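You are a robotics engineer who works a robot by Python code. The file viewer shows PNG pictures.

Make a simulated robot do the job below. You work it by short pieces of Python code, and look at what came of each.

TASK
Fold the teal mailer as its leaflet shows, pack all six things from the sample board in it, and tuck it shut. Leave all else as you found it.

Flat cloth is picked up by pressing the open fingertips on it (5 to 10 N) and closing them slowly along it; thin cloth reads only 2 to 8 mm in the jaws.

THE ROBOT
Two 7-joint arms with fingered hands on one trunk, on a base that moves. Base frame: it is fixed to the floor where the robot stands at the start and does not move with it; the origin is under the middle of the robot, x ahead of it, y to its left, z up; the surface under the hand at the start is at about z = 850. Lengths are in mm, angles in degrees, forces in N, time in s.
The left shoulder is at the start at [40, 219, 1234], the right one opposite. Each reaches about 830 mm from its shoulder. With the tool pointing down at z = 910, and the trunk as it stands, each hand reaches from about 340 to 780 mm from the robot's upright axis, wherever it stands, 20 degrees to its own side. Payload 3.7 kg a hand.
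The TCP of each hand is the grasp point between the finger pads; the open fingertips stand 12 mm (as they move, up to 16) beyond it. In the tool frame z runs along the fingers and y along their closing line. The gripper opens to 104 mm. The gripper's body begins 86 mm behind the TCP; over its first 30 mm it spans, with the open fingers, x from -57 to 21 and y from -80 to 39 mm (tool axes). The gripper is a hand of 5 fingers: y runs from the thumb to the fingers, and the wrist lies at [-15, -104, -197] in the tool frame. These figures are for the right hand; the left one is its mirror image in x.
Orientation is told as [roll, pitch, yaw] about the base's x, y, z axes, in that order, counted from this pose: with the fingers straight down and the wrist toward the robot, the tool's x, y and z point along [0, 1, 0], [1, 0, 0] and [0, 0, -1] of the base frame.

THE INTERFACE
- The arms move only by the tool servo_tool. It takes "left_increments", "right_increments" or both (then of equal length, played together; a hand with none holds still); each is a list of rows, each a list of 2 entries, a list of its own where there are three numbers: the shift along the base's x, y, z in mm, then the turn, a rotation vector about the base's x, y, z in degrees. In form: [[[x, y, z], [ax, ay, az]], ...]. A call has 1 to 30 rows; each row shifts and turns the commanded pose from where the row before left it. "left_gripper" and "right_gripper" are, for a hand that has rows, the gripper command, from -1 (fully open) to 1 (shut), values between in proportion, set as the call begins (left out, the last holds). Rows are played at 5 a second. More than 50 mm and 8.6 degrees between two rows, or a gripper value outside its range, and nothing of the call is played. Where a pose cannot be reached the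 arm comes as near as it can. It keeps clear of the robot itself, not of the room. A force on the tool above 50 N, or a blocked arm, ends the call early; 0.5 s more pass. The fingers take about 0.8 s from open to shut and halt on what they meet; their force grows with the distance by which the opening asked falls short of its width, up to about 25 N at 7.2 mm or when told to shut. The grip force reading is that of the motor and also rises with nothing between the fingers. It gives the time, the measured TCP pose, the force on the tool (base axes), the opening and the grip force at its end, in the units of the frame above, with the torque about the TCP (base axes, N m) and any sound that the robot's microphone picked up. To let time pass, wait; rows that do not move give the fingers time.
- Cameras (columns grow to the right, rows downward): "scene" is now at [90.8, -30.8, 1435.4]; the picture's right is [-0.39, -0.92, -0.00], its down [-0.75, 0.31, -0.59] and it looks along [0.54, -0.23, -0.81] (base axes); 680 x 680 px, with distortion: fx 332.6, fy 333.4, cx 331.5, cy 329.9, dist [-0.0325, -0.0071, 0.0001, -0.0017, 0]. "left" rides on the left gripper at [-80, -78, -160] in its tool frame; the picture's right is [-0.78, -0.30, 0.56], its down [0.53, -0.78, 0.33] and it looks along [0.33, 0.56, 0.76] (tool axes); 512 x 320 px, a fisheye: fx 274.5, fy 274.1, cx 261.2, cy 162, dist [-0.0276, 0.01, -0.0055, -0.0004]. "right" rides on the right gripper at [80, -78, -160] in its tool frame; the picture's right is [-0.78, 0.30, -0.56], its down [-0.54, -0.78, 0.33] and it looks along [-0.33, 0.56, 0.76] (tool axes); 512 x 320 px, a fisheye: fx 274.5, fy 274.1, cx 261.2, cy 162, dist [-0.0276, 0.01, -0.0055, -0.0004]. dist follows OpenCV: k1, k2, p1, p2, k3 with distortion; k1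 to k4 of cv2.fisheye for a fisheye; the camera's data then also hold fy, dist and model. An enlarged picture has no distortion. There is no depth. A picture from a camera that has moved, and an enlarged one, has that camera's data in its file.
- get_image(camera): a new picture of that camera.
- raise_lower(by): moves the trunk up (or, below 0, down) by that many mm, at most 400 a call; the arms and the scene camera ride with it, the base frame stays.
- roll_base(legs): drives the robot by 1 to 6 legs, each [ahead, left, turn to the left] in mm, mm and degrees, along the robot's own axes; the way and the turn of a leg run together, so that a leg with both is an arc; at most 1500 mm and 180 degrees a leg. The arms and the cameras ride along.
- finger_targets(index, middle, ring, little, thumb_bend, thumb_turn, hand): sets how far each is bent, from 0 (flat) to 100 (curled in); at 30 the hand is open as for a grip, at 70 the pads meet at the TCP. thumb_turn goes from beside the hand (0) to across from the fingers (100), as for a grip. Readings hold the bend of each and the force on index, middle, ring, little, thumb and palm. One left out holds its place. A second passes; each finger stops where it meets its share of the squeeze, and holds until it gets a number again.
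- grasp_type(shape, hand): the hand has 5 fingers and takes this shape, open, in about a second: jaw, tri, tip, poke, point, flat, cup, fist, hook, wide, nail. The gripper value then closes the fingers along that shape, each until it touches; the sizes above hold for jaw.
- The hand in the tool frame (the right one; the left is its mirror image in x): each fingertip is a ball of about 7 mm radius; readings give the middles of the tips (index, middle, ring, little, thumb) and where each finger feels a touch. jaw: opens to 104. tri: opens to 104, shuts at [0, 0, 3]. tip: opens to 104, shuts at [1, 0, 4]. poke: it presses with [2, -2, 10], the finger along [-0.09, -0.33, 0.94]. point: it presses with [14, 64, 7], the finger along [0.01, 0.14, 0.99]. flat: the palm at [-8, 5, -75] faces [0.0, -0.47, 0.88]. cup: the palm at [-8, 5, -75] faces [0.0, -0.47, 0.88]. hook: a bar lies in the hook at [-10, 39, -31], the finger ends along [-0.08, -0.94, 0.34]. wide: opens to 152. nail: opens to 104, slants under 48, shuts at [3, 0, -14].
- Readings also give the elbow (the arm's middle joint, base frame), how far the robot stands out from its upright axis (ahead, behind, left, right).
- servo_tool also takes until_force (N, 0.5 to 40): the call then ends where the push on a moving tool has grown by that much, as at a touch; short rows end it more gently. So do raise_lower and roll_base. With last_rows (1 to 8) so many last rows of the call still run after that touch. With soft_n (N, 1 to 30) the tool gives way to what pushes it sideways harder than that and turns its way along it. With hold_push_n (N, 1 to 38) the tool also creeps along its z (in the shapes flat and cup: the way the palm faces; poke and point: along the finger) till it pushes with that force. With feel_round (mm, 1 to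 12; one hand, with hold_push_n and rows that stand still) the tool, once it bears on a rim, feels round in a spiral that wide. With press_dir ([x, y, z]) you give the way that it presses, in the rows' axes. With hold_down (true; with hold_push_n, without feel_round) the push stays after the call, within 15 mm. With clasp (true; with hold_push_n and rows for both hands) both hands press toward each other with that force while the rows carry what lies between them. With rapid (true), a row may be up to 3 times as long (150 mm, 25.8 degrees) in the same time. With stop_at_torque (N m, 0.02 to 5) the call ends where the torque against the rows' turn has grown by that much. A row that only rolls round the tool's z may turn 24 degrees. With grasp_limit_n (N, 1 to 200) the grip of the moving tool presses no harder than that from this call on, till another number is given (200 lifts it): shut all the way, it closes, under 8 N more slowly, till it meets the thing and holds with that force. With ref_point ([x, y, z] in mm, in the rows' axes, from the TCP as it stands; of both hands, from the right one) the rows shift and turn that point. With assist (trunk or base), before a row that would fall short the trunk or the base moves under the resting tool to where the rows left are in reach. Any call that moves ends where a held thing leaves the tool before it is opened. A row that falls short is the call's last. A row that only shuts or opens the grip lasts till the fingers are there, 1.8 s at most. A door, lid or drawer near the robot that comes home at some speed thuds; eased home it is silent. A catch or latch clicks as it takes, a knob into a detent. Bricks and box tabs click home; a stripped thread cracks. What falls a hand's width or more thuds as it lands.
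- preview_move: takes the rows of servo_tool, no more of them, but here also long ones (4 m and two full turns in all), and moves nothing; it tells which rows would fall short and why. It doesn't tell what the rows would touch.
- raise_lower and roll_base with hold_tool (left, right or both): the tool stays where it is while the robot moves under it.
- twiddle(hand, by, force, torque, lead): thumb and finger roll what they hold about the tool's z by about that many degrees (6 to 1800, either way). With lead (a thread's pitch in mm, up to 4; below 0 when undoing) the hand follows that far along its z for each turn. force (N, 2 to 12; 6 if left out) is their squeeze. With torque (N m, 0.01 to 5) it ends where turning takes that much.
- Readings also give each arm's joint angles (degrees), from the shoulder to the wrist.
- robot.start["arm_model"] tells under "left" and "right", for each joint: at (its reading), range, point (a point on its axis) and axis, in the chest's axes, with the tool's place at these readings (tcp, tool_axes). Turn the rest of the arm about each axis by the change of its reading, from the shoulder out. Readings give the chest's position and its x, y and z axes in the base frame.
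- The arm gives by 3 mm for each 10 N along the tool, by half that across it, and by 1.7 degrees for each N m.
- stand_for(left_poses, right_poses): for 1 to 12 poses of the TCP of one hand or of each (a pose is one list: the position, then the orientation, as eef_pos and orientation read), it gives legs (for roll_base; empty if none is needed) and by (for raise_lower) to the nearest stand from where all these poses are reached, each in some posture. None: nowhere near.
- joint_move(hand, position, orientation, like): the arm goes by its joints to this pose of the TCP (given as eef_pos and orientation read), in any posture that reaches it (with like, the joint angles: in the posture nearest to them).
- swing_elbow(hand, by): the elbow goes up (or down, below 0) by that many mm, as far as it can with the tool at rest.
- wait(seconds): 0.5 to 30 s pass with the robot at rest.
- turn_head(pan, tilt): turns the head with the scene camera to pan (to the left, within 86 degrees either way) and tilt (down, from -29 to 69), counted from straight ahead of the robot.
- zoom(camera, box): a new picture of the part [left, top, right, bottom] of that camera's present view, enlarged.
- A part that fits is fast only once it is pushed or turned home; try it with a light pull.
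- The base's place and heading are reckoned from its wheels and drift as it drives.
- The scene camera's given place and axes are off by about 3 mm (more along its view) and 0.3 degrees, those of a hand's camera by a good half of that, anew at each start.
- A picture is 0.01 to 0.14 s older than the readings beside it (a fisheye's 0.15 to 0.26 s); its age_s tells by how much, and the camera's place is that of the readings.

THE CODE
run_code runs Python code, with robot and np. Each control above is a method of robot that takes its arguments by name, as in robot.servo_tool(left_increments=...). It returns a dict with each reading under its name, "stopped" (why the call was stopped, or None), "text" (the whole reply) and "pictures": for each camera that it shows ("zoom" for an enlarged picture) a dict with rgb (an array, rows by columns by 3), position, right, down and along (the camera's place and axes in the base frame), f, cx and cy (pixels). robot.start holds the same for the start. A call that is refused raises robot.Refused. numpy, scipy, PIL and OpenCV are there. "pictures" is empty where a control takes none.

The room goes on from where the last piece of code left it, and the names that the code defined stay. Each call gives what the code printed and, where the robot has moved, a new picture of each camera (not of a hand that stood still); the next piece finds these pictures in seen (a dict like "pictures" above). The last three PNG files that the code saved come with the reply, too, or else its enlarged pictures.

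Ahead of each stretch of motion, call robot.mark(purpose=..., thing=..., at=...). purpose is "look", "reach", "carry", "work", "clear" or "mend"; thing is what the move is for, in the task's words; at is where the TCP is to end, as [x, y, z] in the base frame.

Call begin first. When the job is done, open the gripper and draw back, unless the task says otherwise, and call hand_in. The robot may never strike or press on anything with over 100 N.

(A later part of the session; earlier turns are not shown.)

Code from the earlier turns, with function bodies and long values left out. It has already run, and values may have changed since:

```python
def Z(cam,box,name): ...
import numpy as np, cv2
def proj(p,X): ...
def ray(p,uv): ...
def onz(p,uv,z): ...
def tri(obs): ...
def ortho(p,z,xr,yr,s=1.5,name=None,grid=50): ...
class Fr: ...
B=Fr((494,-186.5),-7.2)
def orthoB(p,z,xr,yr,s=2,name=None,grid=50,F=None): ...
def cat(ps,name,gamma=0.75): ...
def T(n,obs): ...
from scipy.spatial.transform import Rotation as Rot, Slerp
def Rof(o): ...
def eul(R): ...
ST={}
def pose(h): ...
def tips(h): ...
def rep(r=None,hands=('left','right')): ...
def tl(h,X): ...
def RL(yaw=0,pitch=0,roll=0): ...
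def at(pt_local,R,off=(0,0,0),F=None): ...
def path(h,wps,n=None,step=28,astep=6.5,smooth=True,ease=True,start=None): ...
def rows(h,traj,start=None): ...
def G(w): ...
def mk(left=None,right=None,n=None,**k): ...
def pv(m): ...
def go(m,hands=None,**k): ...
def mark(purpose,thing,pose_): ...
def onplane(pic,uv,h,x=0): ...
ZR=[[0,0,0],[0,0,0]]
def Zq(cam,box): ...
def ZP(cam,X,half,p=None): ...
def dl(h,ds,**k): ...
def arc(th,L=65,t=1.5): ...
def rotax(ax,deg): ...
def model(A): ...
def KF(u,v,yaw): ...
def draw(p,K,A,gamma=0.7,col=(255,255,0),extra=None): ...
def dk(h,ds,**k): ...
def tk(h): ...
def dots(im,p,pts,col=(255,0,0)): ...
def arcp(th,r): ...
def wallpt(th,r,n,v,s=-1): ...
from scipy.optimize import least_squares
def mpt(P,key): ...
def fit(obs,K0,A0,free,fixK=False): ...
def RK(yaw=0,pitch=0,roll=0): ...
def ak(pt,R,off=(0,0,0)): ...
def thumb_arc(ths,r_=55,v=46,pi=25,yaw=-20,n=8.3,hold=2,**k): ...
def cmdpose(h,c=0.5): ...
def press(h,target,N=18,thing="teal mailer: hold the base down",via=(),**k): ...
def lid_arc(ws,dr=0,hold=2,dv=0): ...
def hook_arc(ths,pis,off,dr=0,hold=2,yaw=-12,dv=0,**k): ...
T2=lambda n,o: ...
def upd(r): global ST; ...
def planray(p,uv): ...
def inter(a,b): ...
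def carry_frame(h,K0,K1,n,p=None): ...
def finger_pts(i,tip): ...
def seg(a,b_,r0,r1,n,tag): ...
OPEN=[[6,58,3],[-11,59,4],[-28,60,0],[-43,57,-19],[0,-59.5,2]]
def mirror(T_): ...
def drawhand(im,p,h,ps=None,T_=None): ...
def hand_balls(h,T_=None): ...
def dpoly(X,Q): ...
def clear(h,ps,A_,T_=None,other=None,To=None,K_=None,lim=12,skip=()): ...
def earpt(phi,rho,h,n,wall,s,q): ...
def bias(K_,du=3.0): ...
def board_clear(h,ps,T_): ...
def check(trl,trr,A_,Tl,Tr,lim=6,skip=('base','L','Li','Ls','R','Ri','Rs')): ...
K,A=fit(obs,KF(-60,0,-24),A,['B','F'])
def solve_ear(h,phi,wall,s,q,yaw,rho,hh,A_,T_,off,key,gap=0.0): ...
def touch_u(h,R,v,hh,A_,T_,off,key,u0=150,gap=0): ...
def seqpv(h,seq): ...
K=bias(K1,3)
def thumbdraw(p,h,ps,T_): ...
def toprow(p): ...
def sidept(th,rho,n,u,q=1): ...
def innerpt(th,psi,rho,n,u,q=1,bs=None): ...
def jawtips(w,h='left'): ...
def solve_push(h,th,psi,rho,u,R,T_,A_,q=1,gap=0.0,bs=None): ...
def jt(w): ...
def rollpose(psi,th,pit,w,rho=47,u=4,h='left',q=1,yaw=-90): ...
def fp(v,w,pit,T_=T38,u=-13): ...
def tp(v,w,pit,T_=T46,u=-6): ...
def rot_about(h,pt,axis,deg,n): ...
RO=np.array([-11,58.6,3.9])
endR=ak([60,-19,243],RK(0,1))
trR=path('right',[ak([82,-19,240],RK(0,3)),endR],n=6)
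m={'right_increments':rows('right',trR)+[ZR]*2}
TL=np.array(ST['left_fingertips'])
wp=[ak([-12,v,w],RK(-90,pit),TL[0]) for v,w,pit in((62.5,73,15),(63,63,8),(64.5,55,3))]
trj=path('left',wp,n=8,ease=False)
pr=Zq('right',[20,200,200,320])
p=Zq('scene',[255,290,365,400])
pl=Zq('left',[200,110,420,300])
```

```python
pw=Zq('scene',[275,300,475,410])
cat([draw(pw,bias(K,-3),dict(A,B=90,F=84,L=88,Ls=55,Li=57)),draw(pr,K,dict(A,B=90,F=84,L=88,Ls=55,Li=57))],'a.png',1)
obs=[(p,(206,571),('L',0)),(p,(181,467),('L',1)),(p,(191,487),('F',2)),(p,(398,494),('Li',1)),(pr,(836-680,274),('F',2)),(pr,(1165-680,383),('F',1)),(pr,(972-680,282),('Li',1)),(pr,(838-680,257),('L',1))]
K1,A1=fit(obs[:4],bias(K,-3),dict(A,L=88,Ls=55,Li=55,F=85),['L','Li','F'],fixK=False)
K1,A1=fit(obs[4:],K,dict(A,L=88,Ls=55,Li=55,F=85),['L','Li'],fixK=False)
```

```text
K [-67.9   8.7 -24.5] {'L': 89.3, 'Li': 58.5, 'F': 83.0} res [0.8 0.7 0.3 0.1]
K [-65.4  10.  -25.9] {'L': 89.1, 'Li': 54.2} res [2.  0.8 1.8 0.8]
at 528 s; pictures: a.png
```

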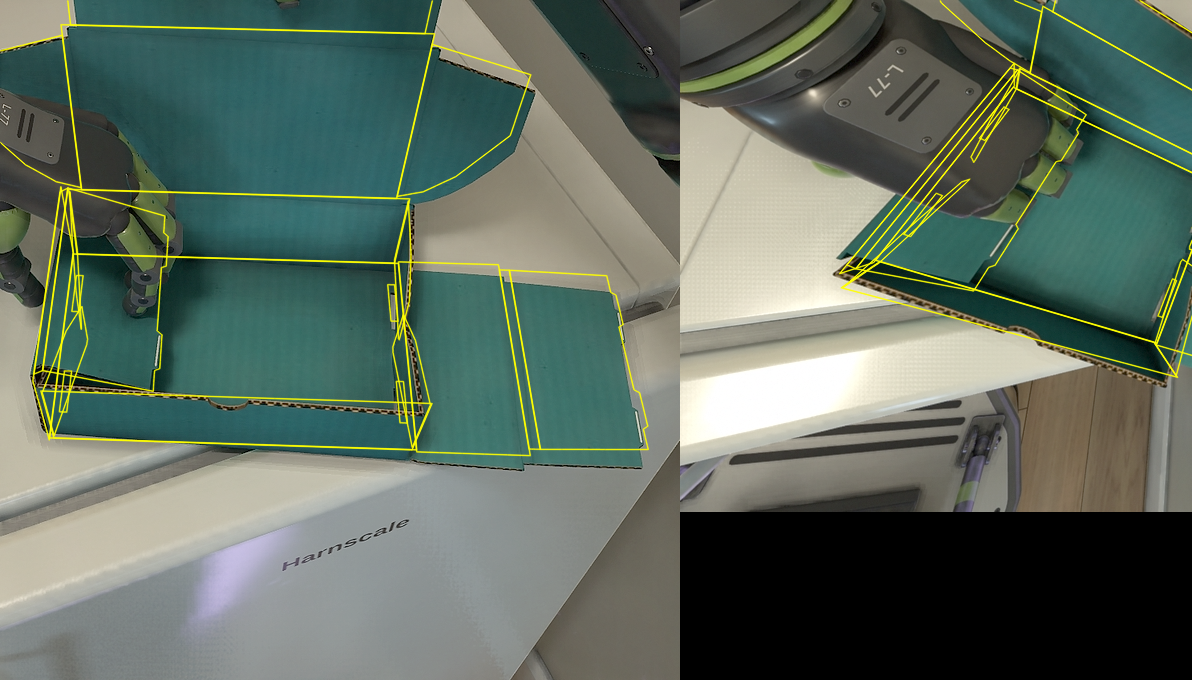

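```python
obs=[(pw,(641,466),('Ri',1)),(pw,(522,468),('R',1)),(pw,(608,291),('Ri',10)),(pw,(499,277),('R',2)),(pw,(36,384),('F',2)),(pw,(421,412),('F',1)),(pw,(46,435),('L',0)),(pw,(414,205),('B',1)),(p,(181,467),('L',1)),(p,(398,494),('Li',1))]
K1,A1=fit(obs,bias(K,-3),dict(A,L=88,Ls=55,Li=55,F=85,B=90),['L','Li','F','B','R'],fixK=False)
K=bias(K1,3); A.update(F=A1['F'],B=90,L=A1['L'],Ls=55,Li=A1['Li']); print(np.round(tk('left'),1)); tk('right')
```

```text
K [-69.1   9.9 -25. ] {'L': 90.1, 'Li': 56.2, 'F': 83.7, 'B': 90.9, 'R': -2.3} res [1.  0.9 0.5 1.6 1.3 2.1 1.8 1.2 0.3 0.3]
left K index [-13.9  58.7  63.8] thumb [ -8.7 120.5  60.3] F [-1.  -1.9  2.6]
[[-13.9  58.7  63.8]
 [  4.4  59.9  63.6]
 [ 20.4  59.5  67.4]
 [ 34.9  59.7  79.3]
 [ -8.7 120.5  60.3]]
right K index [ 67.4 -10.6 242.6] thumb [ 54.8 -16.7 243.1] F [0.1 0.3 1. ]
at 528 s; pictures: none, as the robot has not moved
```

```python
T38=jt(38)
wp=[ak([-13,v,w],RK(-90,pit),T38[0]) for v,w,pit in((64,57,3),(66.5,51,2),(69.5,45,1))]
trj=path('left',wp,n=7,ease=False)
r=go({'left_increments':rows('left',trj)+[ZR]},until_force=15,left_gripper=G(38)); tk('left'); tk('right')
pr=Zq('right',[20,200,200,320]); p=Zq('scene',[255,290,365,400]); pl=Zq('left',[200,110,420,300])
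cat([p,pr,pl],'a.png',0.6)
```

```text
t 530.2 stopped: stopped in row 8 (left hand): the held thing left the tool; the commanded pose is now the measured one {}
  >> ["left joints allow a turn about the tool's z of: [60.0, -180.0]", 'stopped in row 8 (left hand): the held thing left the tool; the commanded pose is now the measured one']
left tcp [-30.5  98.6  49.2] rpy [  -0.2   -0.9 -115. ] F [ 0.1 -1.7  0.8] w 39.8 ff [0.1, 1.3, 0.0, 0.0, 0.1, 0.0] elbow [-135.  436.  283.] q [ 70.  18. -82.  69. 106. -64. -64.]
left K index [-12.1  70.4  45.8] thumb [ -5.3 123.3  46.5] F [ 0.8 -1.5  0.8]
right K index [ 68.1 -11.  241.3] thumb [ 54.9 -16.6 242.9] F [0.2 0.1 1. ]
at 530 s; pictures: scene, left, a.png
```

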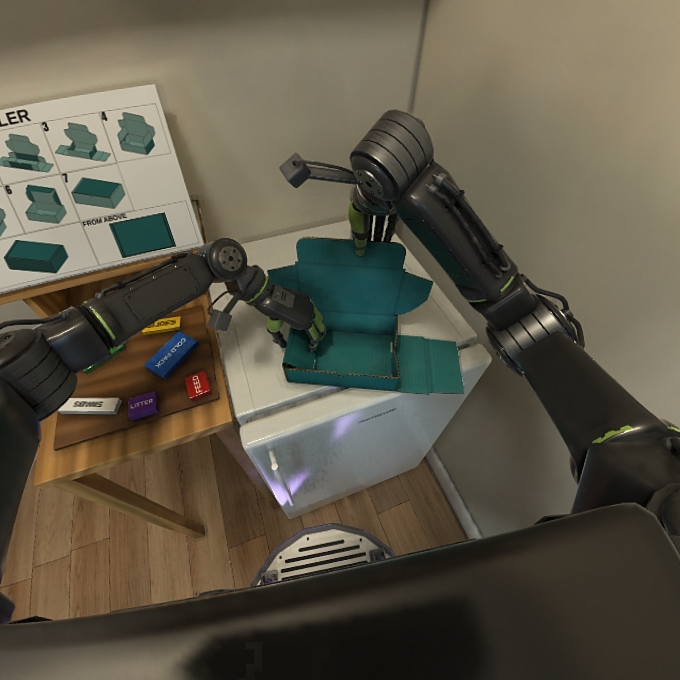

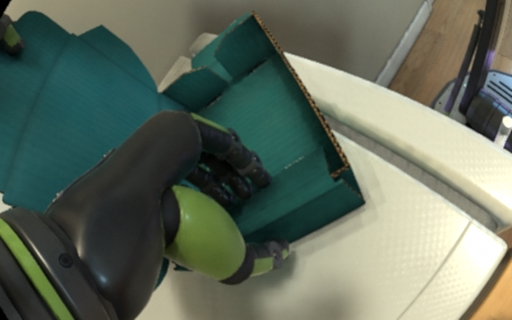

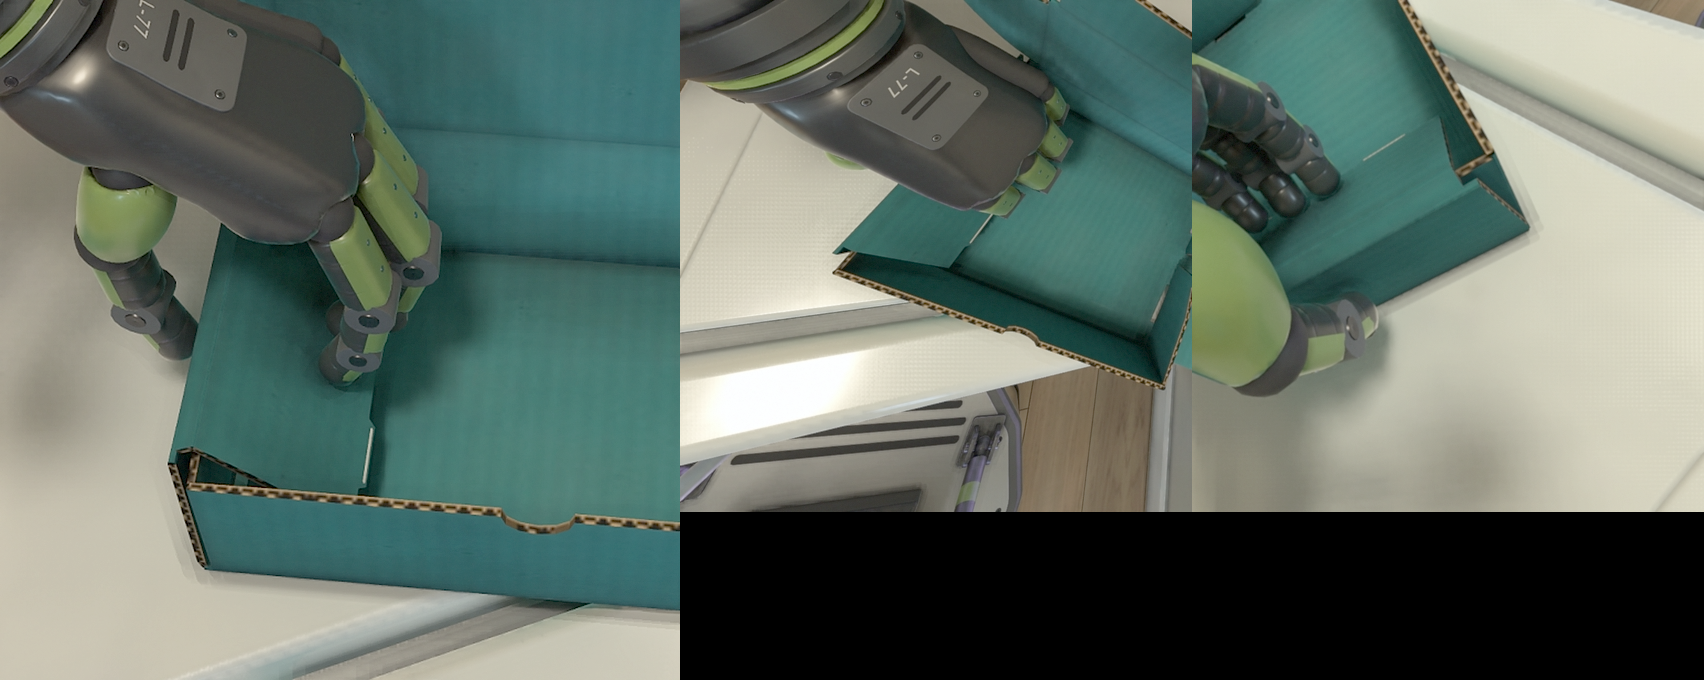

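```python
mark("work","teal mailer: press the left inner wall out against the ears",ak([-6,104.5,34],RK(-90,0)))
trj=path('left',[ak([-6,101,42],RK(-90,0)),ak([-6,104,37],RK(-90,0))],n=4,ease=False)
r=go({'left_increments':rows('left',trj)},left_gripper=G(24),grasp_limit_n=200); tk('left')
r=go({'left_increments':[ZR]*4},left_gripper=1); tk('left'); tk('right'); print(r['text'][-600:])
pr=Zq('right',[20,200,200,320]); p=Zq('scene',[255,290,365,400]); pl=Zq('left',[200,110,420,300])
cat([p,pr,pl],'a.png',0.6)
```

```text
t 531.4 stopped: None {}
  >> ["left joints allow a turn about the tool's z of: [50.0, -190.0]"]
left tcp [-29.9 104.8  40.3] rpy [   0.2   -0.5 -114.9] F [-0.2 -1.   1.4] w 31.5 ff [1.3, 0.1, 1.1, 0.0, 0.8, 0.0] elbow [-135.  438.  280.] q [ 69.  19. -83.  69. 105. -64. -65.]
left K index [-13.5  81.5  36.8] thumb [ -8.5 121.   38.1] F [ 0.3 -1.   1.4]
t 532.7 stopped: None {}
  >> ["left joints allow a turn about the tool's z of: [50.0, -190.0]"]
left tcp [-27.6 105.9  39.9] rpy [   0.2   -0.2 -114.8] F [ 0.7  1.6 -0.3] w 20.6 ff [4.3, 0.5, 0.0, 0.1, 7.0, 0.0] elbow [-134.  439.  280.] q [ 69.  19. -83.  68. 105. -64. -65.]
left K index [-11.6  89.2  36.6] thumb [ -6.3 114.4  40.1] F [-0.   1.7 -0.3]
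right K index [ 67.3 -10.2 241.8] thumb [ 54.9 -16.9 243.4] F [ 1.5 -1.2  2.4]
, [-42.3, 3.4, -12.3], [0.6, -7.5, 2.4]]
right_touch: [[5.9, 0.1, 4.1], [-10.2, 0.6, 3.4], [-26.7, -0.7, 1.2], [-41.9, -3.5, -11.8], [-0.1, -3.1, 1.9]]
right_joint angles: [59.7, 20.6, -38.0, 107.7, 25.8, -115.8, 52.2]
right_elbow: [203.5, -317.7, 1097.6]
left joints allow a turn about the tool's z of: [50.0, -190.0]
trunk travel left (down, up): [-473.0, -1.0]
robot x, y, heading: [9.3, 79.1, -17.7]
stands out: [590.0, 285.0, 374.0, 392.0]
chest position: [14.0, 76.5, 1235.3]
chest axes: [[0.9514, -0.308, -0.0034], [0.308, 0.9514, 0.0002], [0.0032, -0.0013, 1.0]]
head pan, tilt: [-10.0, 51.9]
at 534 s; pictures: scene, left, a.png
```

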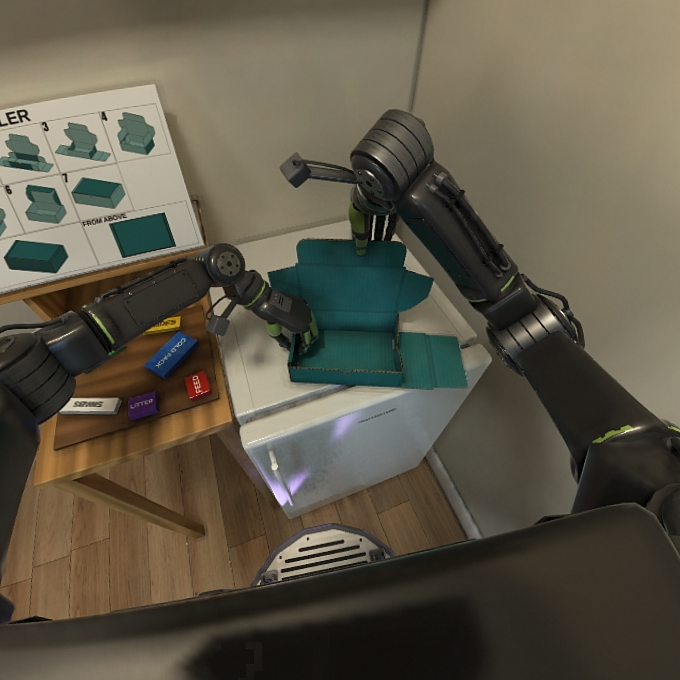

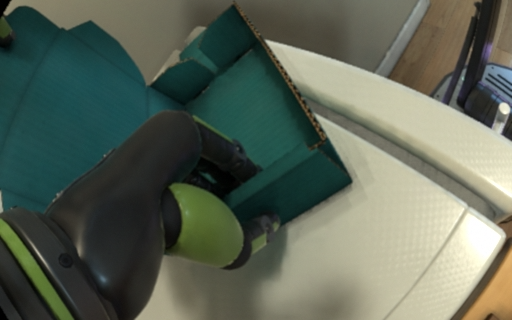

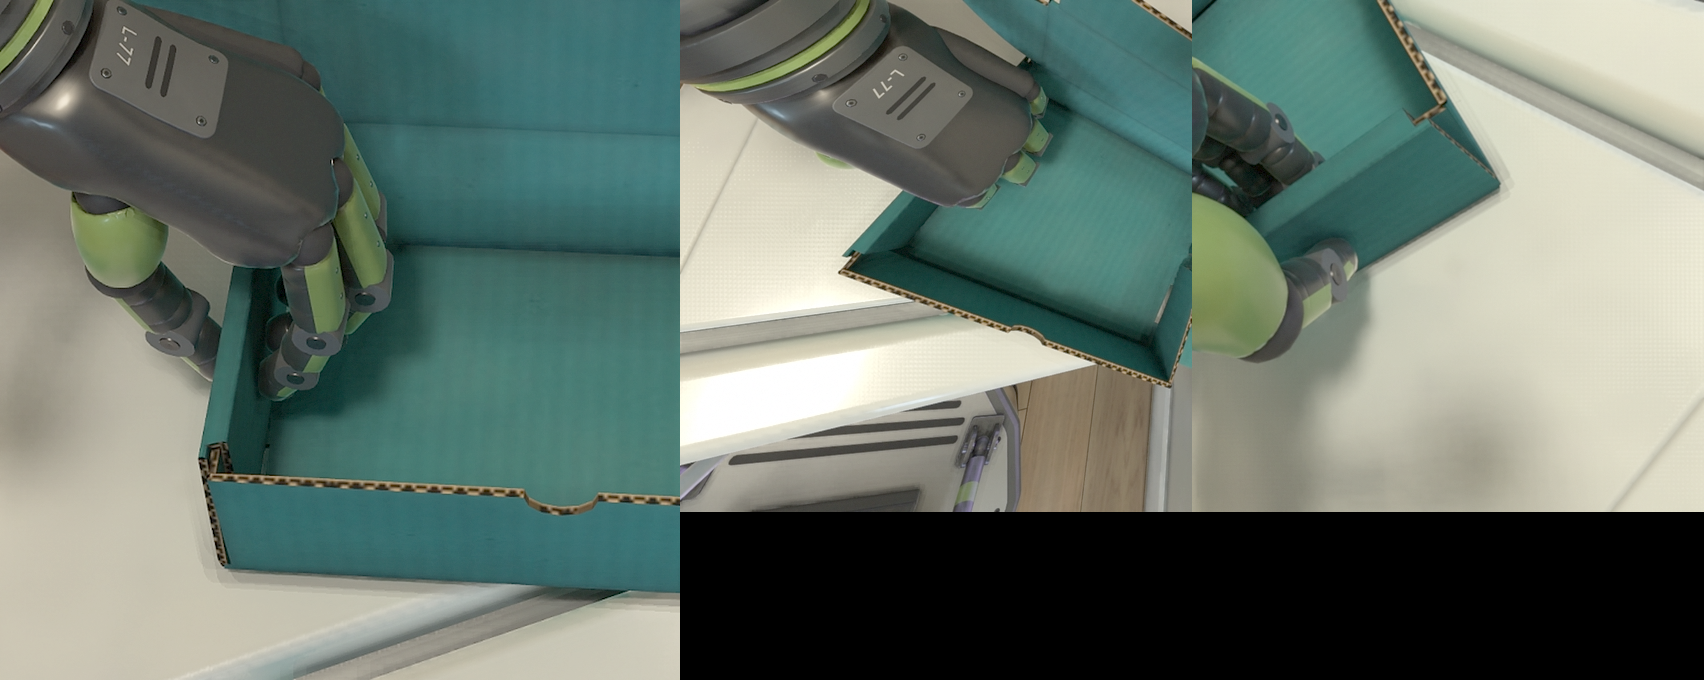

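```python
print([l for l in r['text'].split('\n') if 'ound' in l or 'eard' in l or 'lick' in l], list(r.keys()))
r=dk('left',[[0,0,0],[0,0,-1.5],[0,0,-1.5],[0,0,-1.5],[0,0,-1.5],[0,0,0],[0,0,0]]); tk('left'); tk('right'); print(r['text'][:700])
pr=Zq('right',[40,230,140,310]); p=Zq('scene',[280,330,330,390]); pl=Zq('left',[230,110,380,250])
cat([p,pr,pl],'a.png',0.55)
```

```text
[] ['stopped', 'text', 'time', 'left_eef_pos', 'left_orientation', 'left_force', 'left_mean force', 'left_moment', 'left_grip_width', 'left_grip_force', 'left_shape', 'left_bend', 'left_finger forces', 'left_fingertips', 'left_touch', 'left_joint angles', 'left_elbow', 'right_eef_pos', 'right_orientation', 'right_force', 'right_mean force', 'right_moment', 'right_grip_width', 'right_grip_force', 'right_shape', 'right_bend', 'right_finger forces', 'right_fingertips', 'right_touch', 'right_joint angles', 'right_elbow', "left joints allow a turn about the tool's z of", 'trunk travel left (down, up)', 'robot x, y, heading', 'stands out', 'chest position', 'chest axes', 'head pan, tilt', 'pictures']
t 535.4 stopped: None {}
  >> ["left joints allow a turn about the tool's z of: [50.0, -190.0]"]
left tcp [-26.9 104.7  36.9] rpy [   0.3   -0.5 -114.8] F [ 2.6 -0.4  8.1] w 9.6 ff [15.0, 4.7, 1.4, 0.8, 22.1, 0.0] elbow [-138.  436.  279.] q [ 69.  18. -82.  68. 105. -64. -65.]
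left K index [-10.8  92.6  32.5] thumb [ -5.8 110.7  36.1] F [2.5 0.7 8.1]
right K index [ 67.1 -10.2 241.4] thumb [ 52.7 -18.  242.3] F [ 0.2 -0.6  0.2]
time: 535.4
left_eef_pos: [480.4, -79.3, 886.9]
left_orientation: [0.3, -0.5, -122.0]
left_force: [2.5, -0.7, 8.1]
left_mean force: [1.11, 1.02, 7.9]
left_moment: [-0.03, -0.03, -0.01]
left_grip_width: 9.6
left_grip_force: 25.5
left_shape: jaw
left_bend: [67.0, 67.0, 67.0, 69.0, 68.0, 100.0]
left_finger forces: [15.0, 4.7, 1.4, 0.8, 22.1, 0.0]
left_fingertips: [[-6.1, 11.0, 4.5], [11.0, 12.5, 3.1], [27.8, 12.0, -0.7], [43.4, 10.9, -12.3], [-1.0, -7.1, 0.7]]
left_touch: [[-6.3, 7.8, 4.1], [10.8, 6.4, 2.8], [27.0, 5.2, -1.1], [42.7, 6.0, -11.5], [-1.2, -2.1, 1.5]]
left_joint angles: [68.9, 18.5, -82.4, 67.8, 104.7, -63.5, -65.2]
left_elbow: [411.9, 263.6, 1128.6]
right_eef_pos: [472.7, -217.3,
at 535 s; pictures: scene, a.png
```

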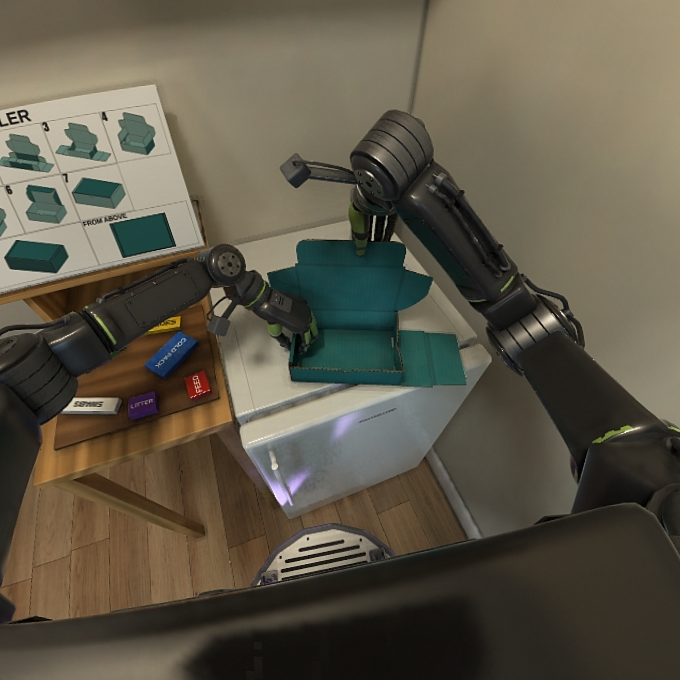

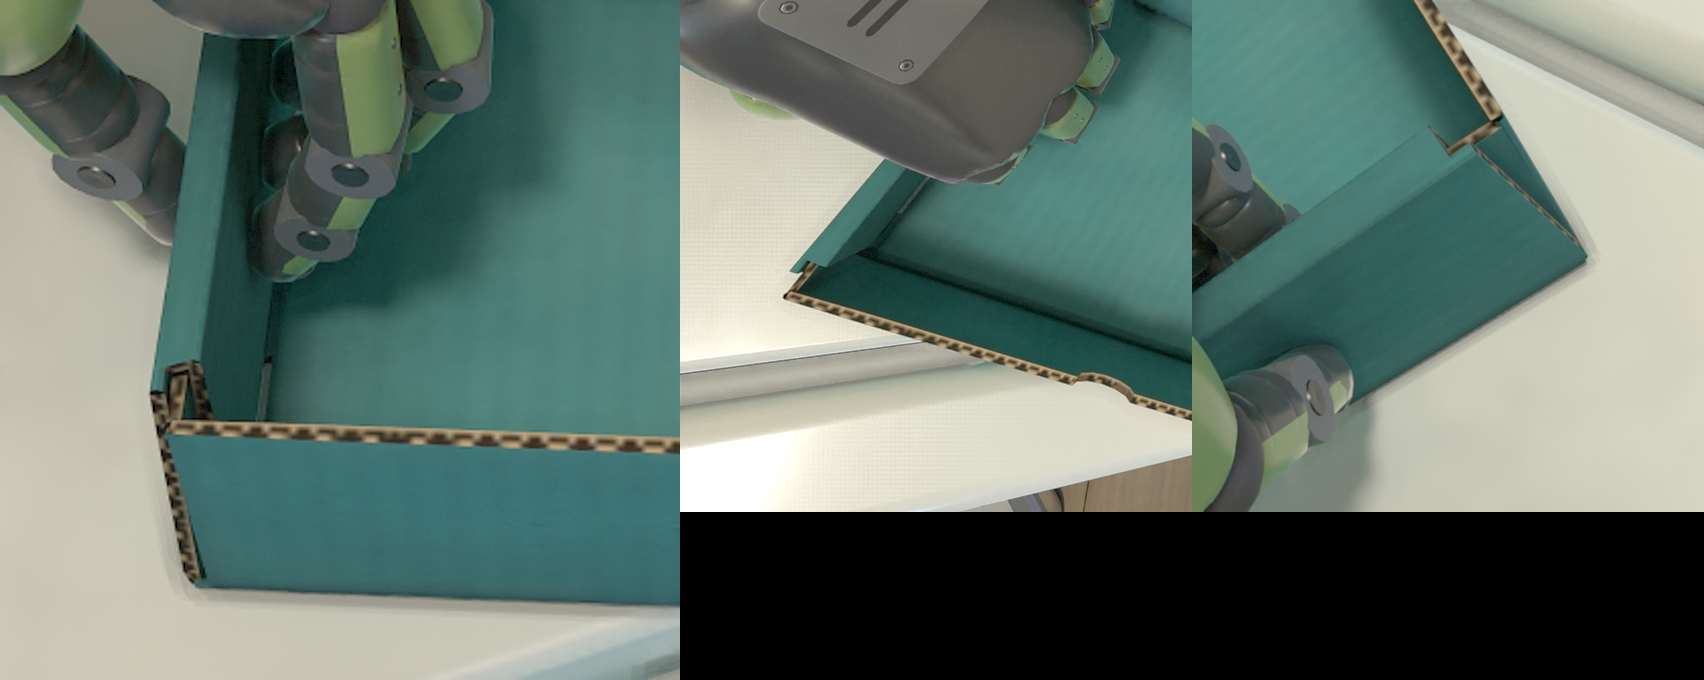

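```python
mark("work","teal mailer: press the left wall's top down till its tabs click",pose('left')[0]-np.array([0,0,4.]))
r=dk('left',[[0,1.5,0],[0,1.5,-1],[0,1,-2],[0,0,-2],[0,0,-2],[0,0,0],[0,0,0]]); tk('left'); tk('right'); print(r['text'][:120],[k for k in r if not k.startswith(('left','right'))])
pr=Zq('right',[40,230,140,310]); p=Zq('scene',[280,330,330,390]); pl=Zq('left',[230,110,380,250])
cat([p,pr,pl],'a.png',0.55)
```

```text
t 536.9 stopped: None {}
  >> ["left joints allow a turn about the tool's z of: [50.0, -190.0]"]
left tcp [-28.1 104.9  36.5] rpy [   0.5   -0.7 -115. ] F [-0.4 -5.2 15.7] w 9.9 ff [15.9, 5.6, 1.3, 2.4, 22.3, 0.0] elbow [-137.  438.  276.] q [ 69.  18. -82.  67. 105. -64. -66.]
left K index [-12.   92.3  32.1] thumb [ -6.4 109.3  36.4] F [ 1.9 -4.8 15.7]
right K index [ 66.5 -10.7 241.3] thumb [ 52.  -18.4 242.2] F [0.6 0.2 0.3]
time: 536.9
left_eef_pos: [479.3, -78.9, 886.5]
left_orientation: [0.5, -0.7, -122.2]
left_force: [-1.0, -5.1, 15.7]
lef ['stopped', 'text', 'time', 'trunk travel left (down, up)', 'robot x, y, heading', 'stands out', 'chest position', 'chest axes', 'head pan, tilt', 'pictures']
at 537 s; pictures: scene, a.png
```

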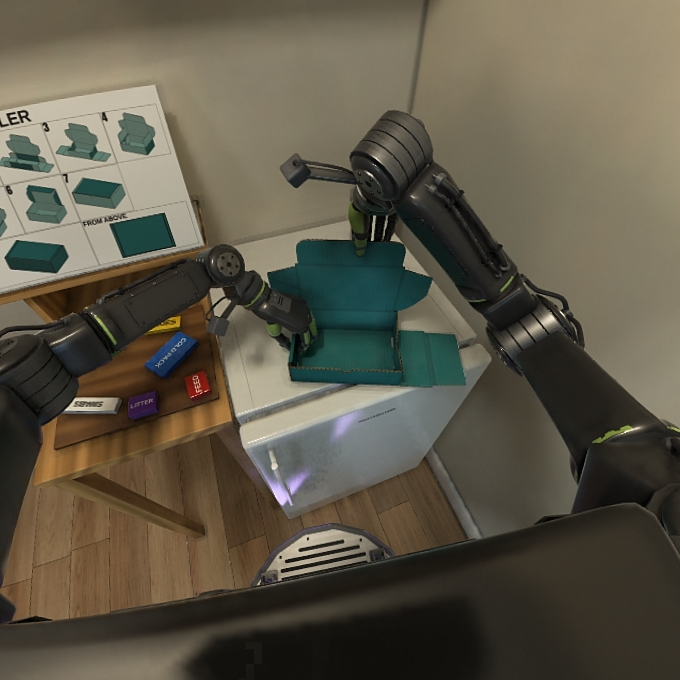

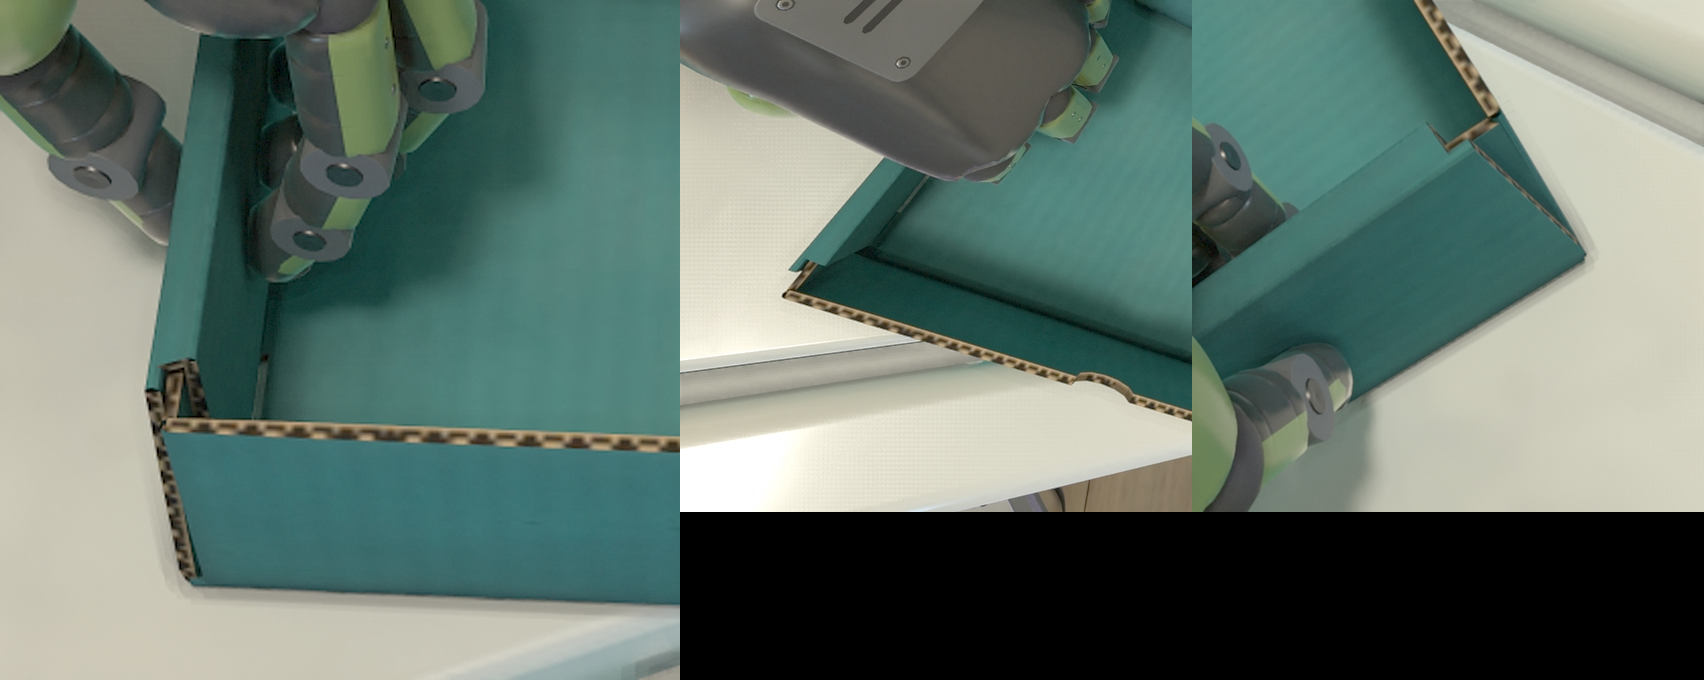

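```python
pr=Zq('right',[60,235,120,285]); p=Zq('scene',[285,345,315,375]); pw=Zq('scene',[275,300,475,410])
def enh(p,g=0.45):
    a=p['rgb'].astype(float)/255; a=a/np.percentile(a,97); return (np.clip(a,0,1)**g*255).astype(np.uint8)
cat([enh(p),enh(pr,0.6),pw['rgb']],'a.png',1)
```

```text
at 537 s; pictures: a.png
```

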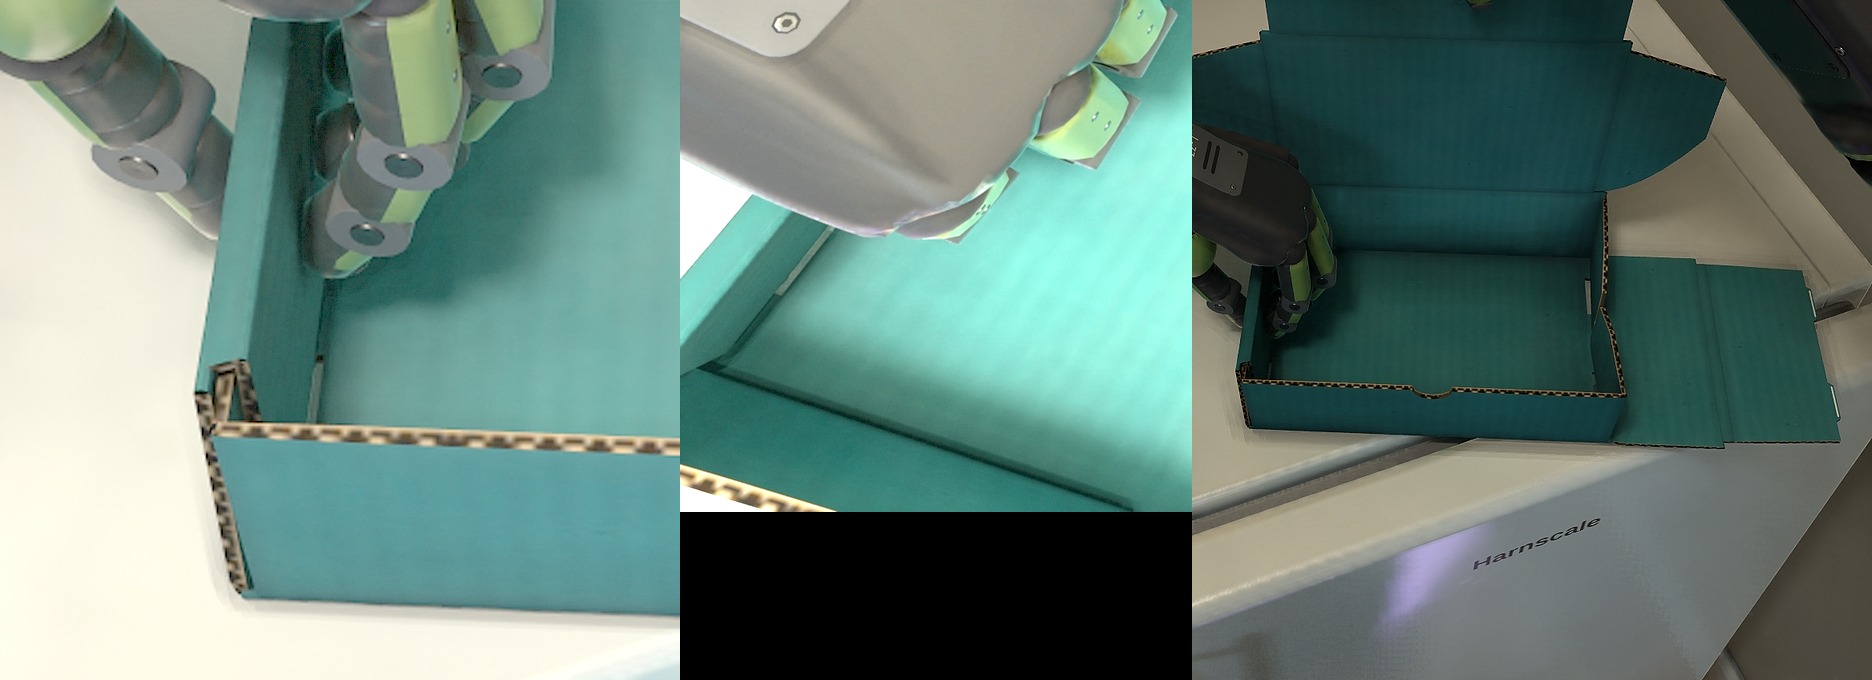

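```python
pr=Zq('right',[20,200,240,320]); cat([pr,pw],'a.png',0.7)
obs=[(pw,(47,379),('F',2)),(pw,(433,394),('F',1)),(pw,(57,427),('L',0)),(pw,(424,440),('R',0)),(pw,(414,192),('B',1)),(pw,(647,441),('Ri',1)),(pw,(610,271),('Ri',10)),(pw,(532,446),('R',1)),(pw,(503,260),('R',2))]
K1,A1=fit(obs,bias(K,-3),dict(A,F=86,B=90),['F','B','R'],fixK=False)
def fit6(obs,K0,A0,free):
    def un(x):
        A_=dict(A0); A_.update(dict(zip(free,x[6:]))); Rm=K0.R@Rot.from_rotvec(x[3:6],degrees=True).as_matrix(); return K0.o+K0.R@x[:3],Rm,A_
    def res(x):
        o_,Rm,A_=un(x); P=model(A_); out=[]
        for p_,uv,key in obs:
            X=o_+Rm@mpt(P,key); o,d=ray(p_,uv); out+=list((X-o)-((X-o)@d)*d)
        low=min((o_+Rm@np.array([a,107.6*b,0.]))[2] for a in(-68,68) for b in (1,))-850
        return np.r_[out,x[:6]*0.02,low*2]
    s=least_squares(res,np.r_[np.zeros(6),[A0.get(f,0) for f in free]])
    print(np.round(s.x,1),np.round(np.linalg.norm(s.fun[:-7].reshape(-1,3),axis=1),1)); return s.x
x=fit6(obs,K1,dict(A,F=86,B=90),['F','B','R'])
```

```text
K [-64.    1.9 -23.3] {'F': 82.8, 'B': 91.3, 'R': -1.4} res [0.5 1.5 0.7 2.1 0.6 1.2 0.7 0.3 1.3]
[-0.2 -0.   0.5 -0.3  0.1 -0.  82.6 91.9 -2. ] [0.3 1.4 0.7 1.9 0.5 1.4 0.6 0.4 1.4]
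at 537 s; pictures: a.png
```

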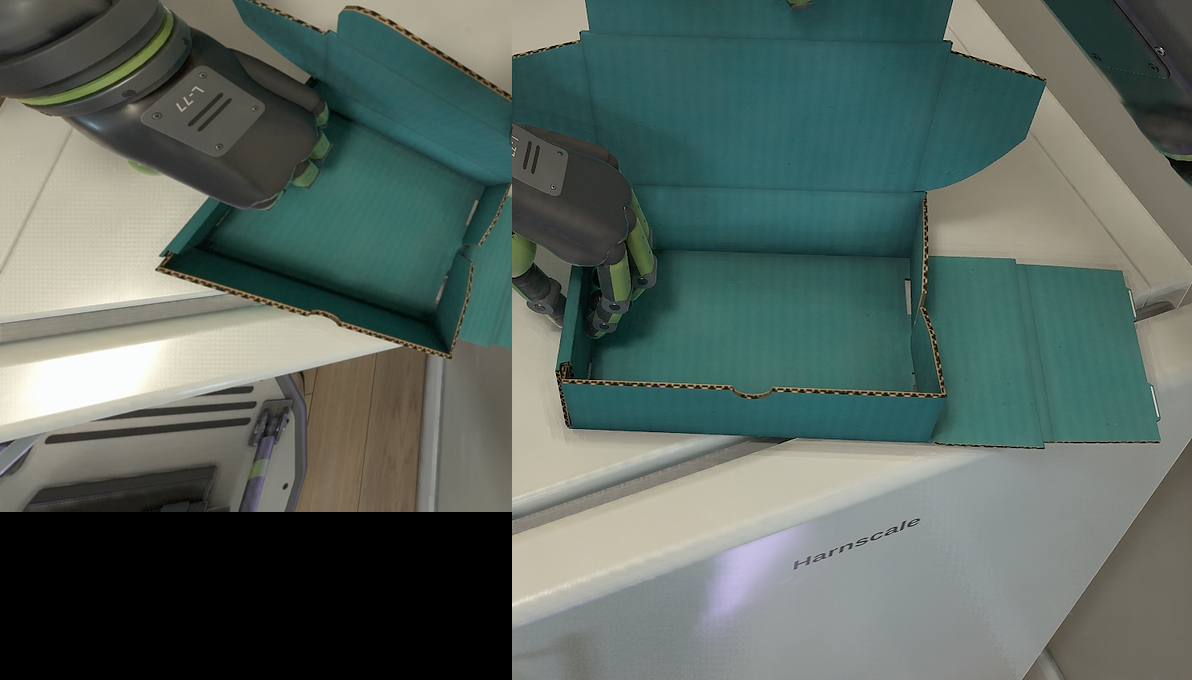

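```python
K=bias(K1,3); A.update(F=83,B=90,L=90,Ls=75,Li=105,FL=90,BL=90); print(np.round(B.l(K.o),1),K.yaw-B.yaw); tk('left')
r=dk('left',[[0,-3,1.5],[0,-1,1.5]]); tk('left')
Tcp=K.l(pose('right')[0]); print(Tcp)
wpR=[ak([Tcp[0],Tcp[1],285],RK(0,3)),ak([30,-40,290],RK(5,12),RO),ak([-5,-35,190],RK(8,18),RO),ak([-75,20,115],RK(5,18),RO),ak([-100,66,72],RK(0,18),RO),ak([-95,74,56],RK(0,18),RO)]
trR=path('right',wpR,step=28,astep=7)
check(None,trR,A,ST['left_fingertips'],OPEN,skip=('base','R'),lim=8)
m={'right_increments':rows('right',trR)}; pv(m)
```

```text
[-61.2   0.7   0. ] -23.29149924367794
left K index [-17.1  97.9  32.1] thumb [-11.1 114.7  36.4] F [ 1.7 -4.9 15.7]
t 537.7 stopped: None {}
  >> ["left joints allow a turn about the tool's z of: [50.0, -190.0]"]
left tcp [-30.  105.5  37. ] rpy [   0.2   -0.3 -115.1] F [-3.9  3.6 12.6] w 10.1 ff [15.4, 4.5, 1.4, 1.8, 25.0, 0.0] elbow [-136.  438.  276.] q [ 69.  18. -82.  67. 105. -64. -66.]
left K index [-15.4  97.8  34.1] thumb [-11.6 116.1  36.4] F [-5.   1.8 12.6]
[ 52.98312329 -13.22324169 244.9       ]
21 rows: every row is in reach
right fingertips at the last pose, as now bent (base frame): [[354.0, -25.0, 891.0], [346.0, -41.0, 891.0], [336.0, -55.0, 894.0], [323.0, -65.0, 905.0], [339.0, -24.0, 887.0]]
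at 538 s; pictures: scene
```

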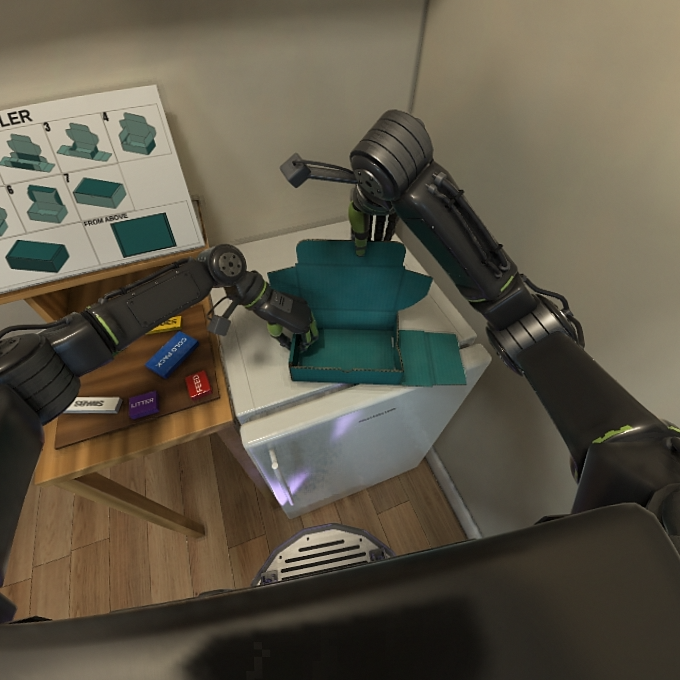

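```python
mark("reach","teal mailer: front wall, to stand it upright",trR[-1])
r=go(m,right_gripper=-1); tk('right'); tk('left')
p=Zq('scene',[265,300,365,400]); pr=Zq('right',[200,60,340,190]); cat([p,pr],'a.png',0.6)
```

```text
t 543.0 stopped: None {}
  >> ["right joints allow a turn about the tool's z of: [30.0, -320.0]"]
right tcp [-167.4  138.5   44.3] rpy [  0.1 -17.7 -23.4] F [-0.2  0.1  0.3] w 94.3 ff [0.1, 0.0, 0.0, 0.1, 0.0, 0.0] elbow [-419.  -65.   86.] q [  18.    8.  -72.  120.  -38. -108.   70.]
right K index [-95.8  90.3  59.1] thumb [-207.6   84.2   25.2] F [-0.2 -0.   0.3]
left K index [-17.8  95.9  33.1] thumb [ -9.9 114.3  35.9] F [ 2.6 -2.4 11.2]
at 544 s; pictures: scene, right, left, a.png
```

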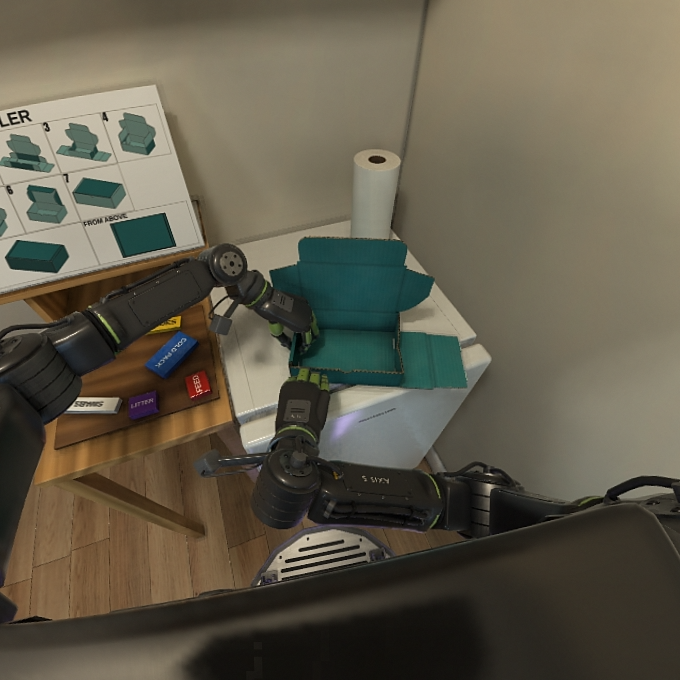

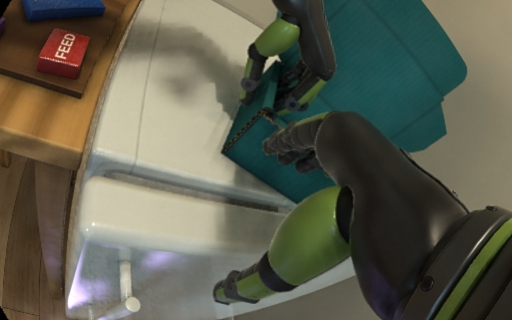

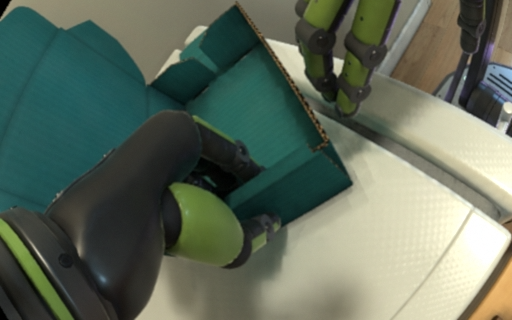

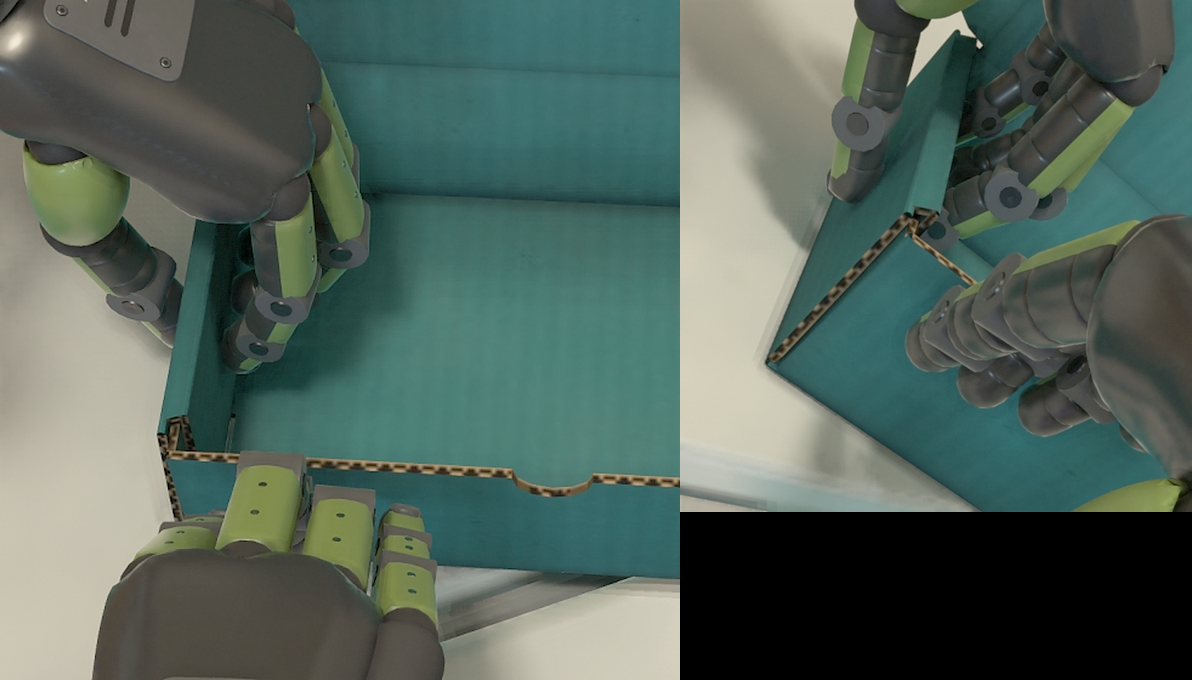

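```python
r=go({'left_increments':[ZR]*2},left_gripper=1,grasp_limit_n=12); tk('left')
mark("work","teal mailer: stand the front wall upright",pose('right')[0]+K.R@np.array([19,0,-5.]))
r=dk('right',[[5,0,-3],[4,0,-2],[3,0,0],[2,0,0],[2,0,0],[2,0,0],[2,0,0],[2,0,0],[0,0,0]],until_force=9); tk('right'); tk('left'); print([k for k in r if not k.startswith(('left','right'))])
p=Zq('scene',[280,330,330,390]); pr=Zq('right',[230,90,300,160]); pl=Zq('left',[230,110,380,250]); cat([p,pr,pl],'a.png',0.55)
```

```text
t 547.1 stopped: None {}
  >> ["left joints allow a turn about the tool's z of: [50.0, -220.0]"]
left tcp [-27.4 102.9  37.4] rpy [   0.2   -0.4 -114.9] F [-0.2 -2.4  9.4] w 11.5 ff [10.2, 1.3, 1.0, 1.2, 11.1, 0.0] elbow [-133.  433.  276.] q [ 69.  18. -82.  67. 105. -64. -66.]
left K index [-15.5  97.5  34.3] thumb [ -8.9 116.3  35.1] F [ 0.8 -2.3  9.4]
t 549.7 stopped: None {}
  >> ["right joints allow a turn about the tool's z of: [30.0, -310.0]"]
right tcp [-148.4  129.9   39.5] rpy [  0.1 -18.2 -23.6] F [-5.8  2.   4. ] w 95.2 ff [1.3, 6.4, 0.0, 0.0, 0.1, 0.0] elbow [-416.  -69.   87.] q [  18.    9.  -69.  118.  -36. -104.   70.]
right K index [-76.4  89.9  54.9] thumb [-186.6   84.    19.9] F [-6.1 -0.5  4. ]
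left K index [-14.5  98.3  33.1] thumb [ -8.9 117.1  33.4] F [ 2.8 -2.   8.8]
['stopped', 'text', 'time', 'trunk travel left (down, up)', 'robot x, y, heading', 'stands out', 'chest position', 'chest axes', 'head pan, tilt', 'pictures']
at 551 s; pictures: scene, right, a.png
```

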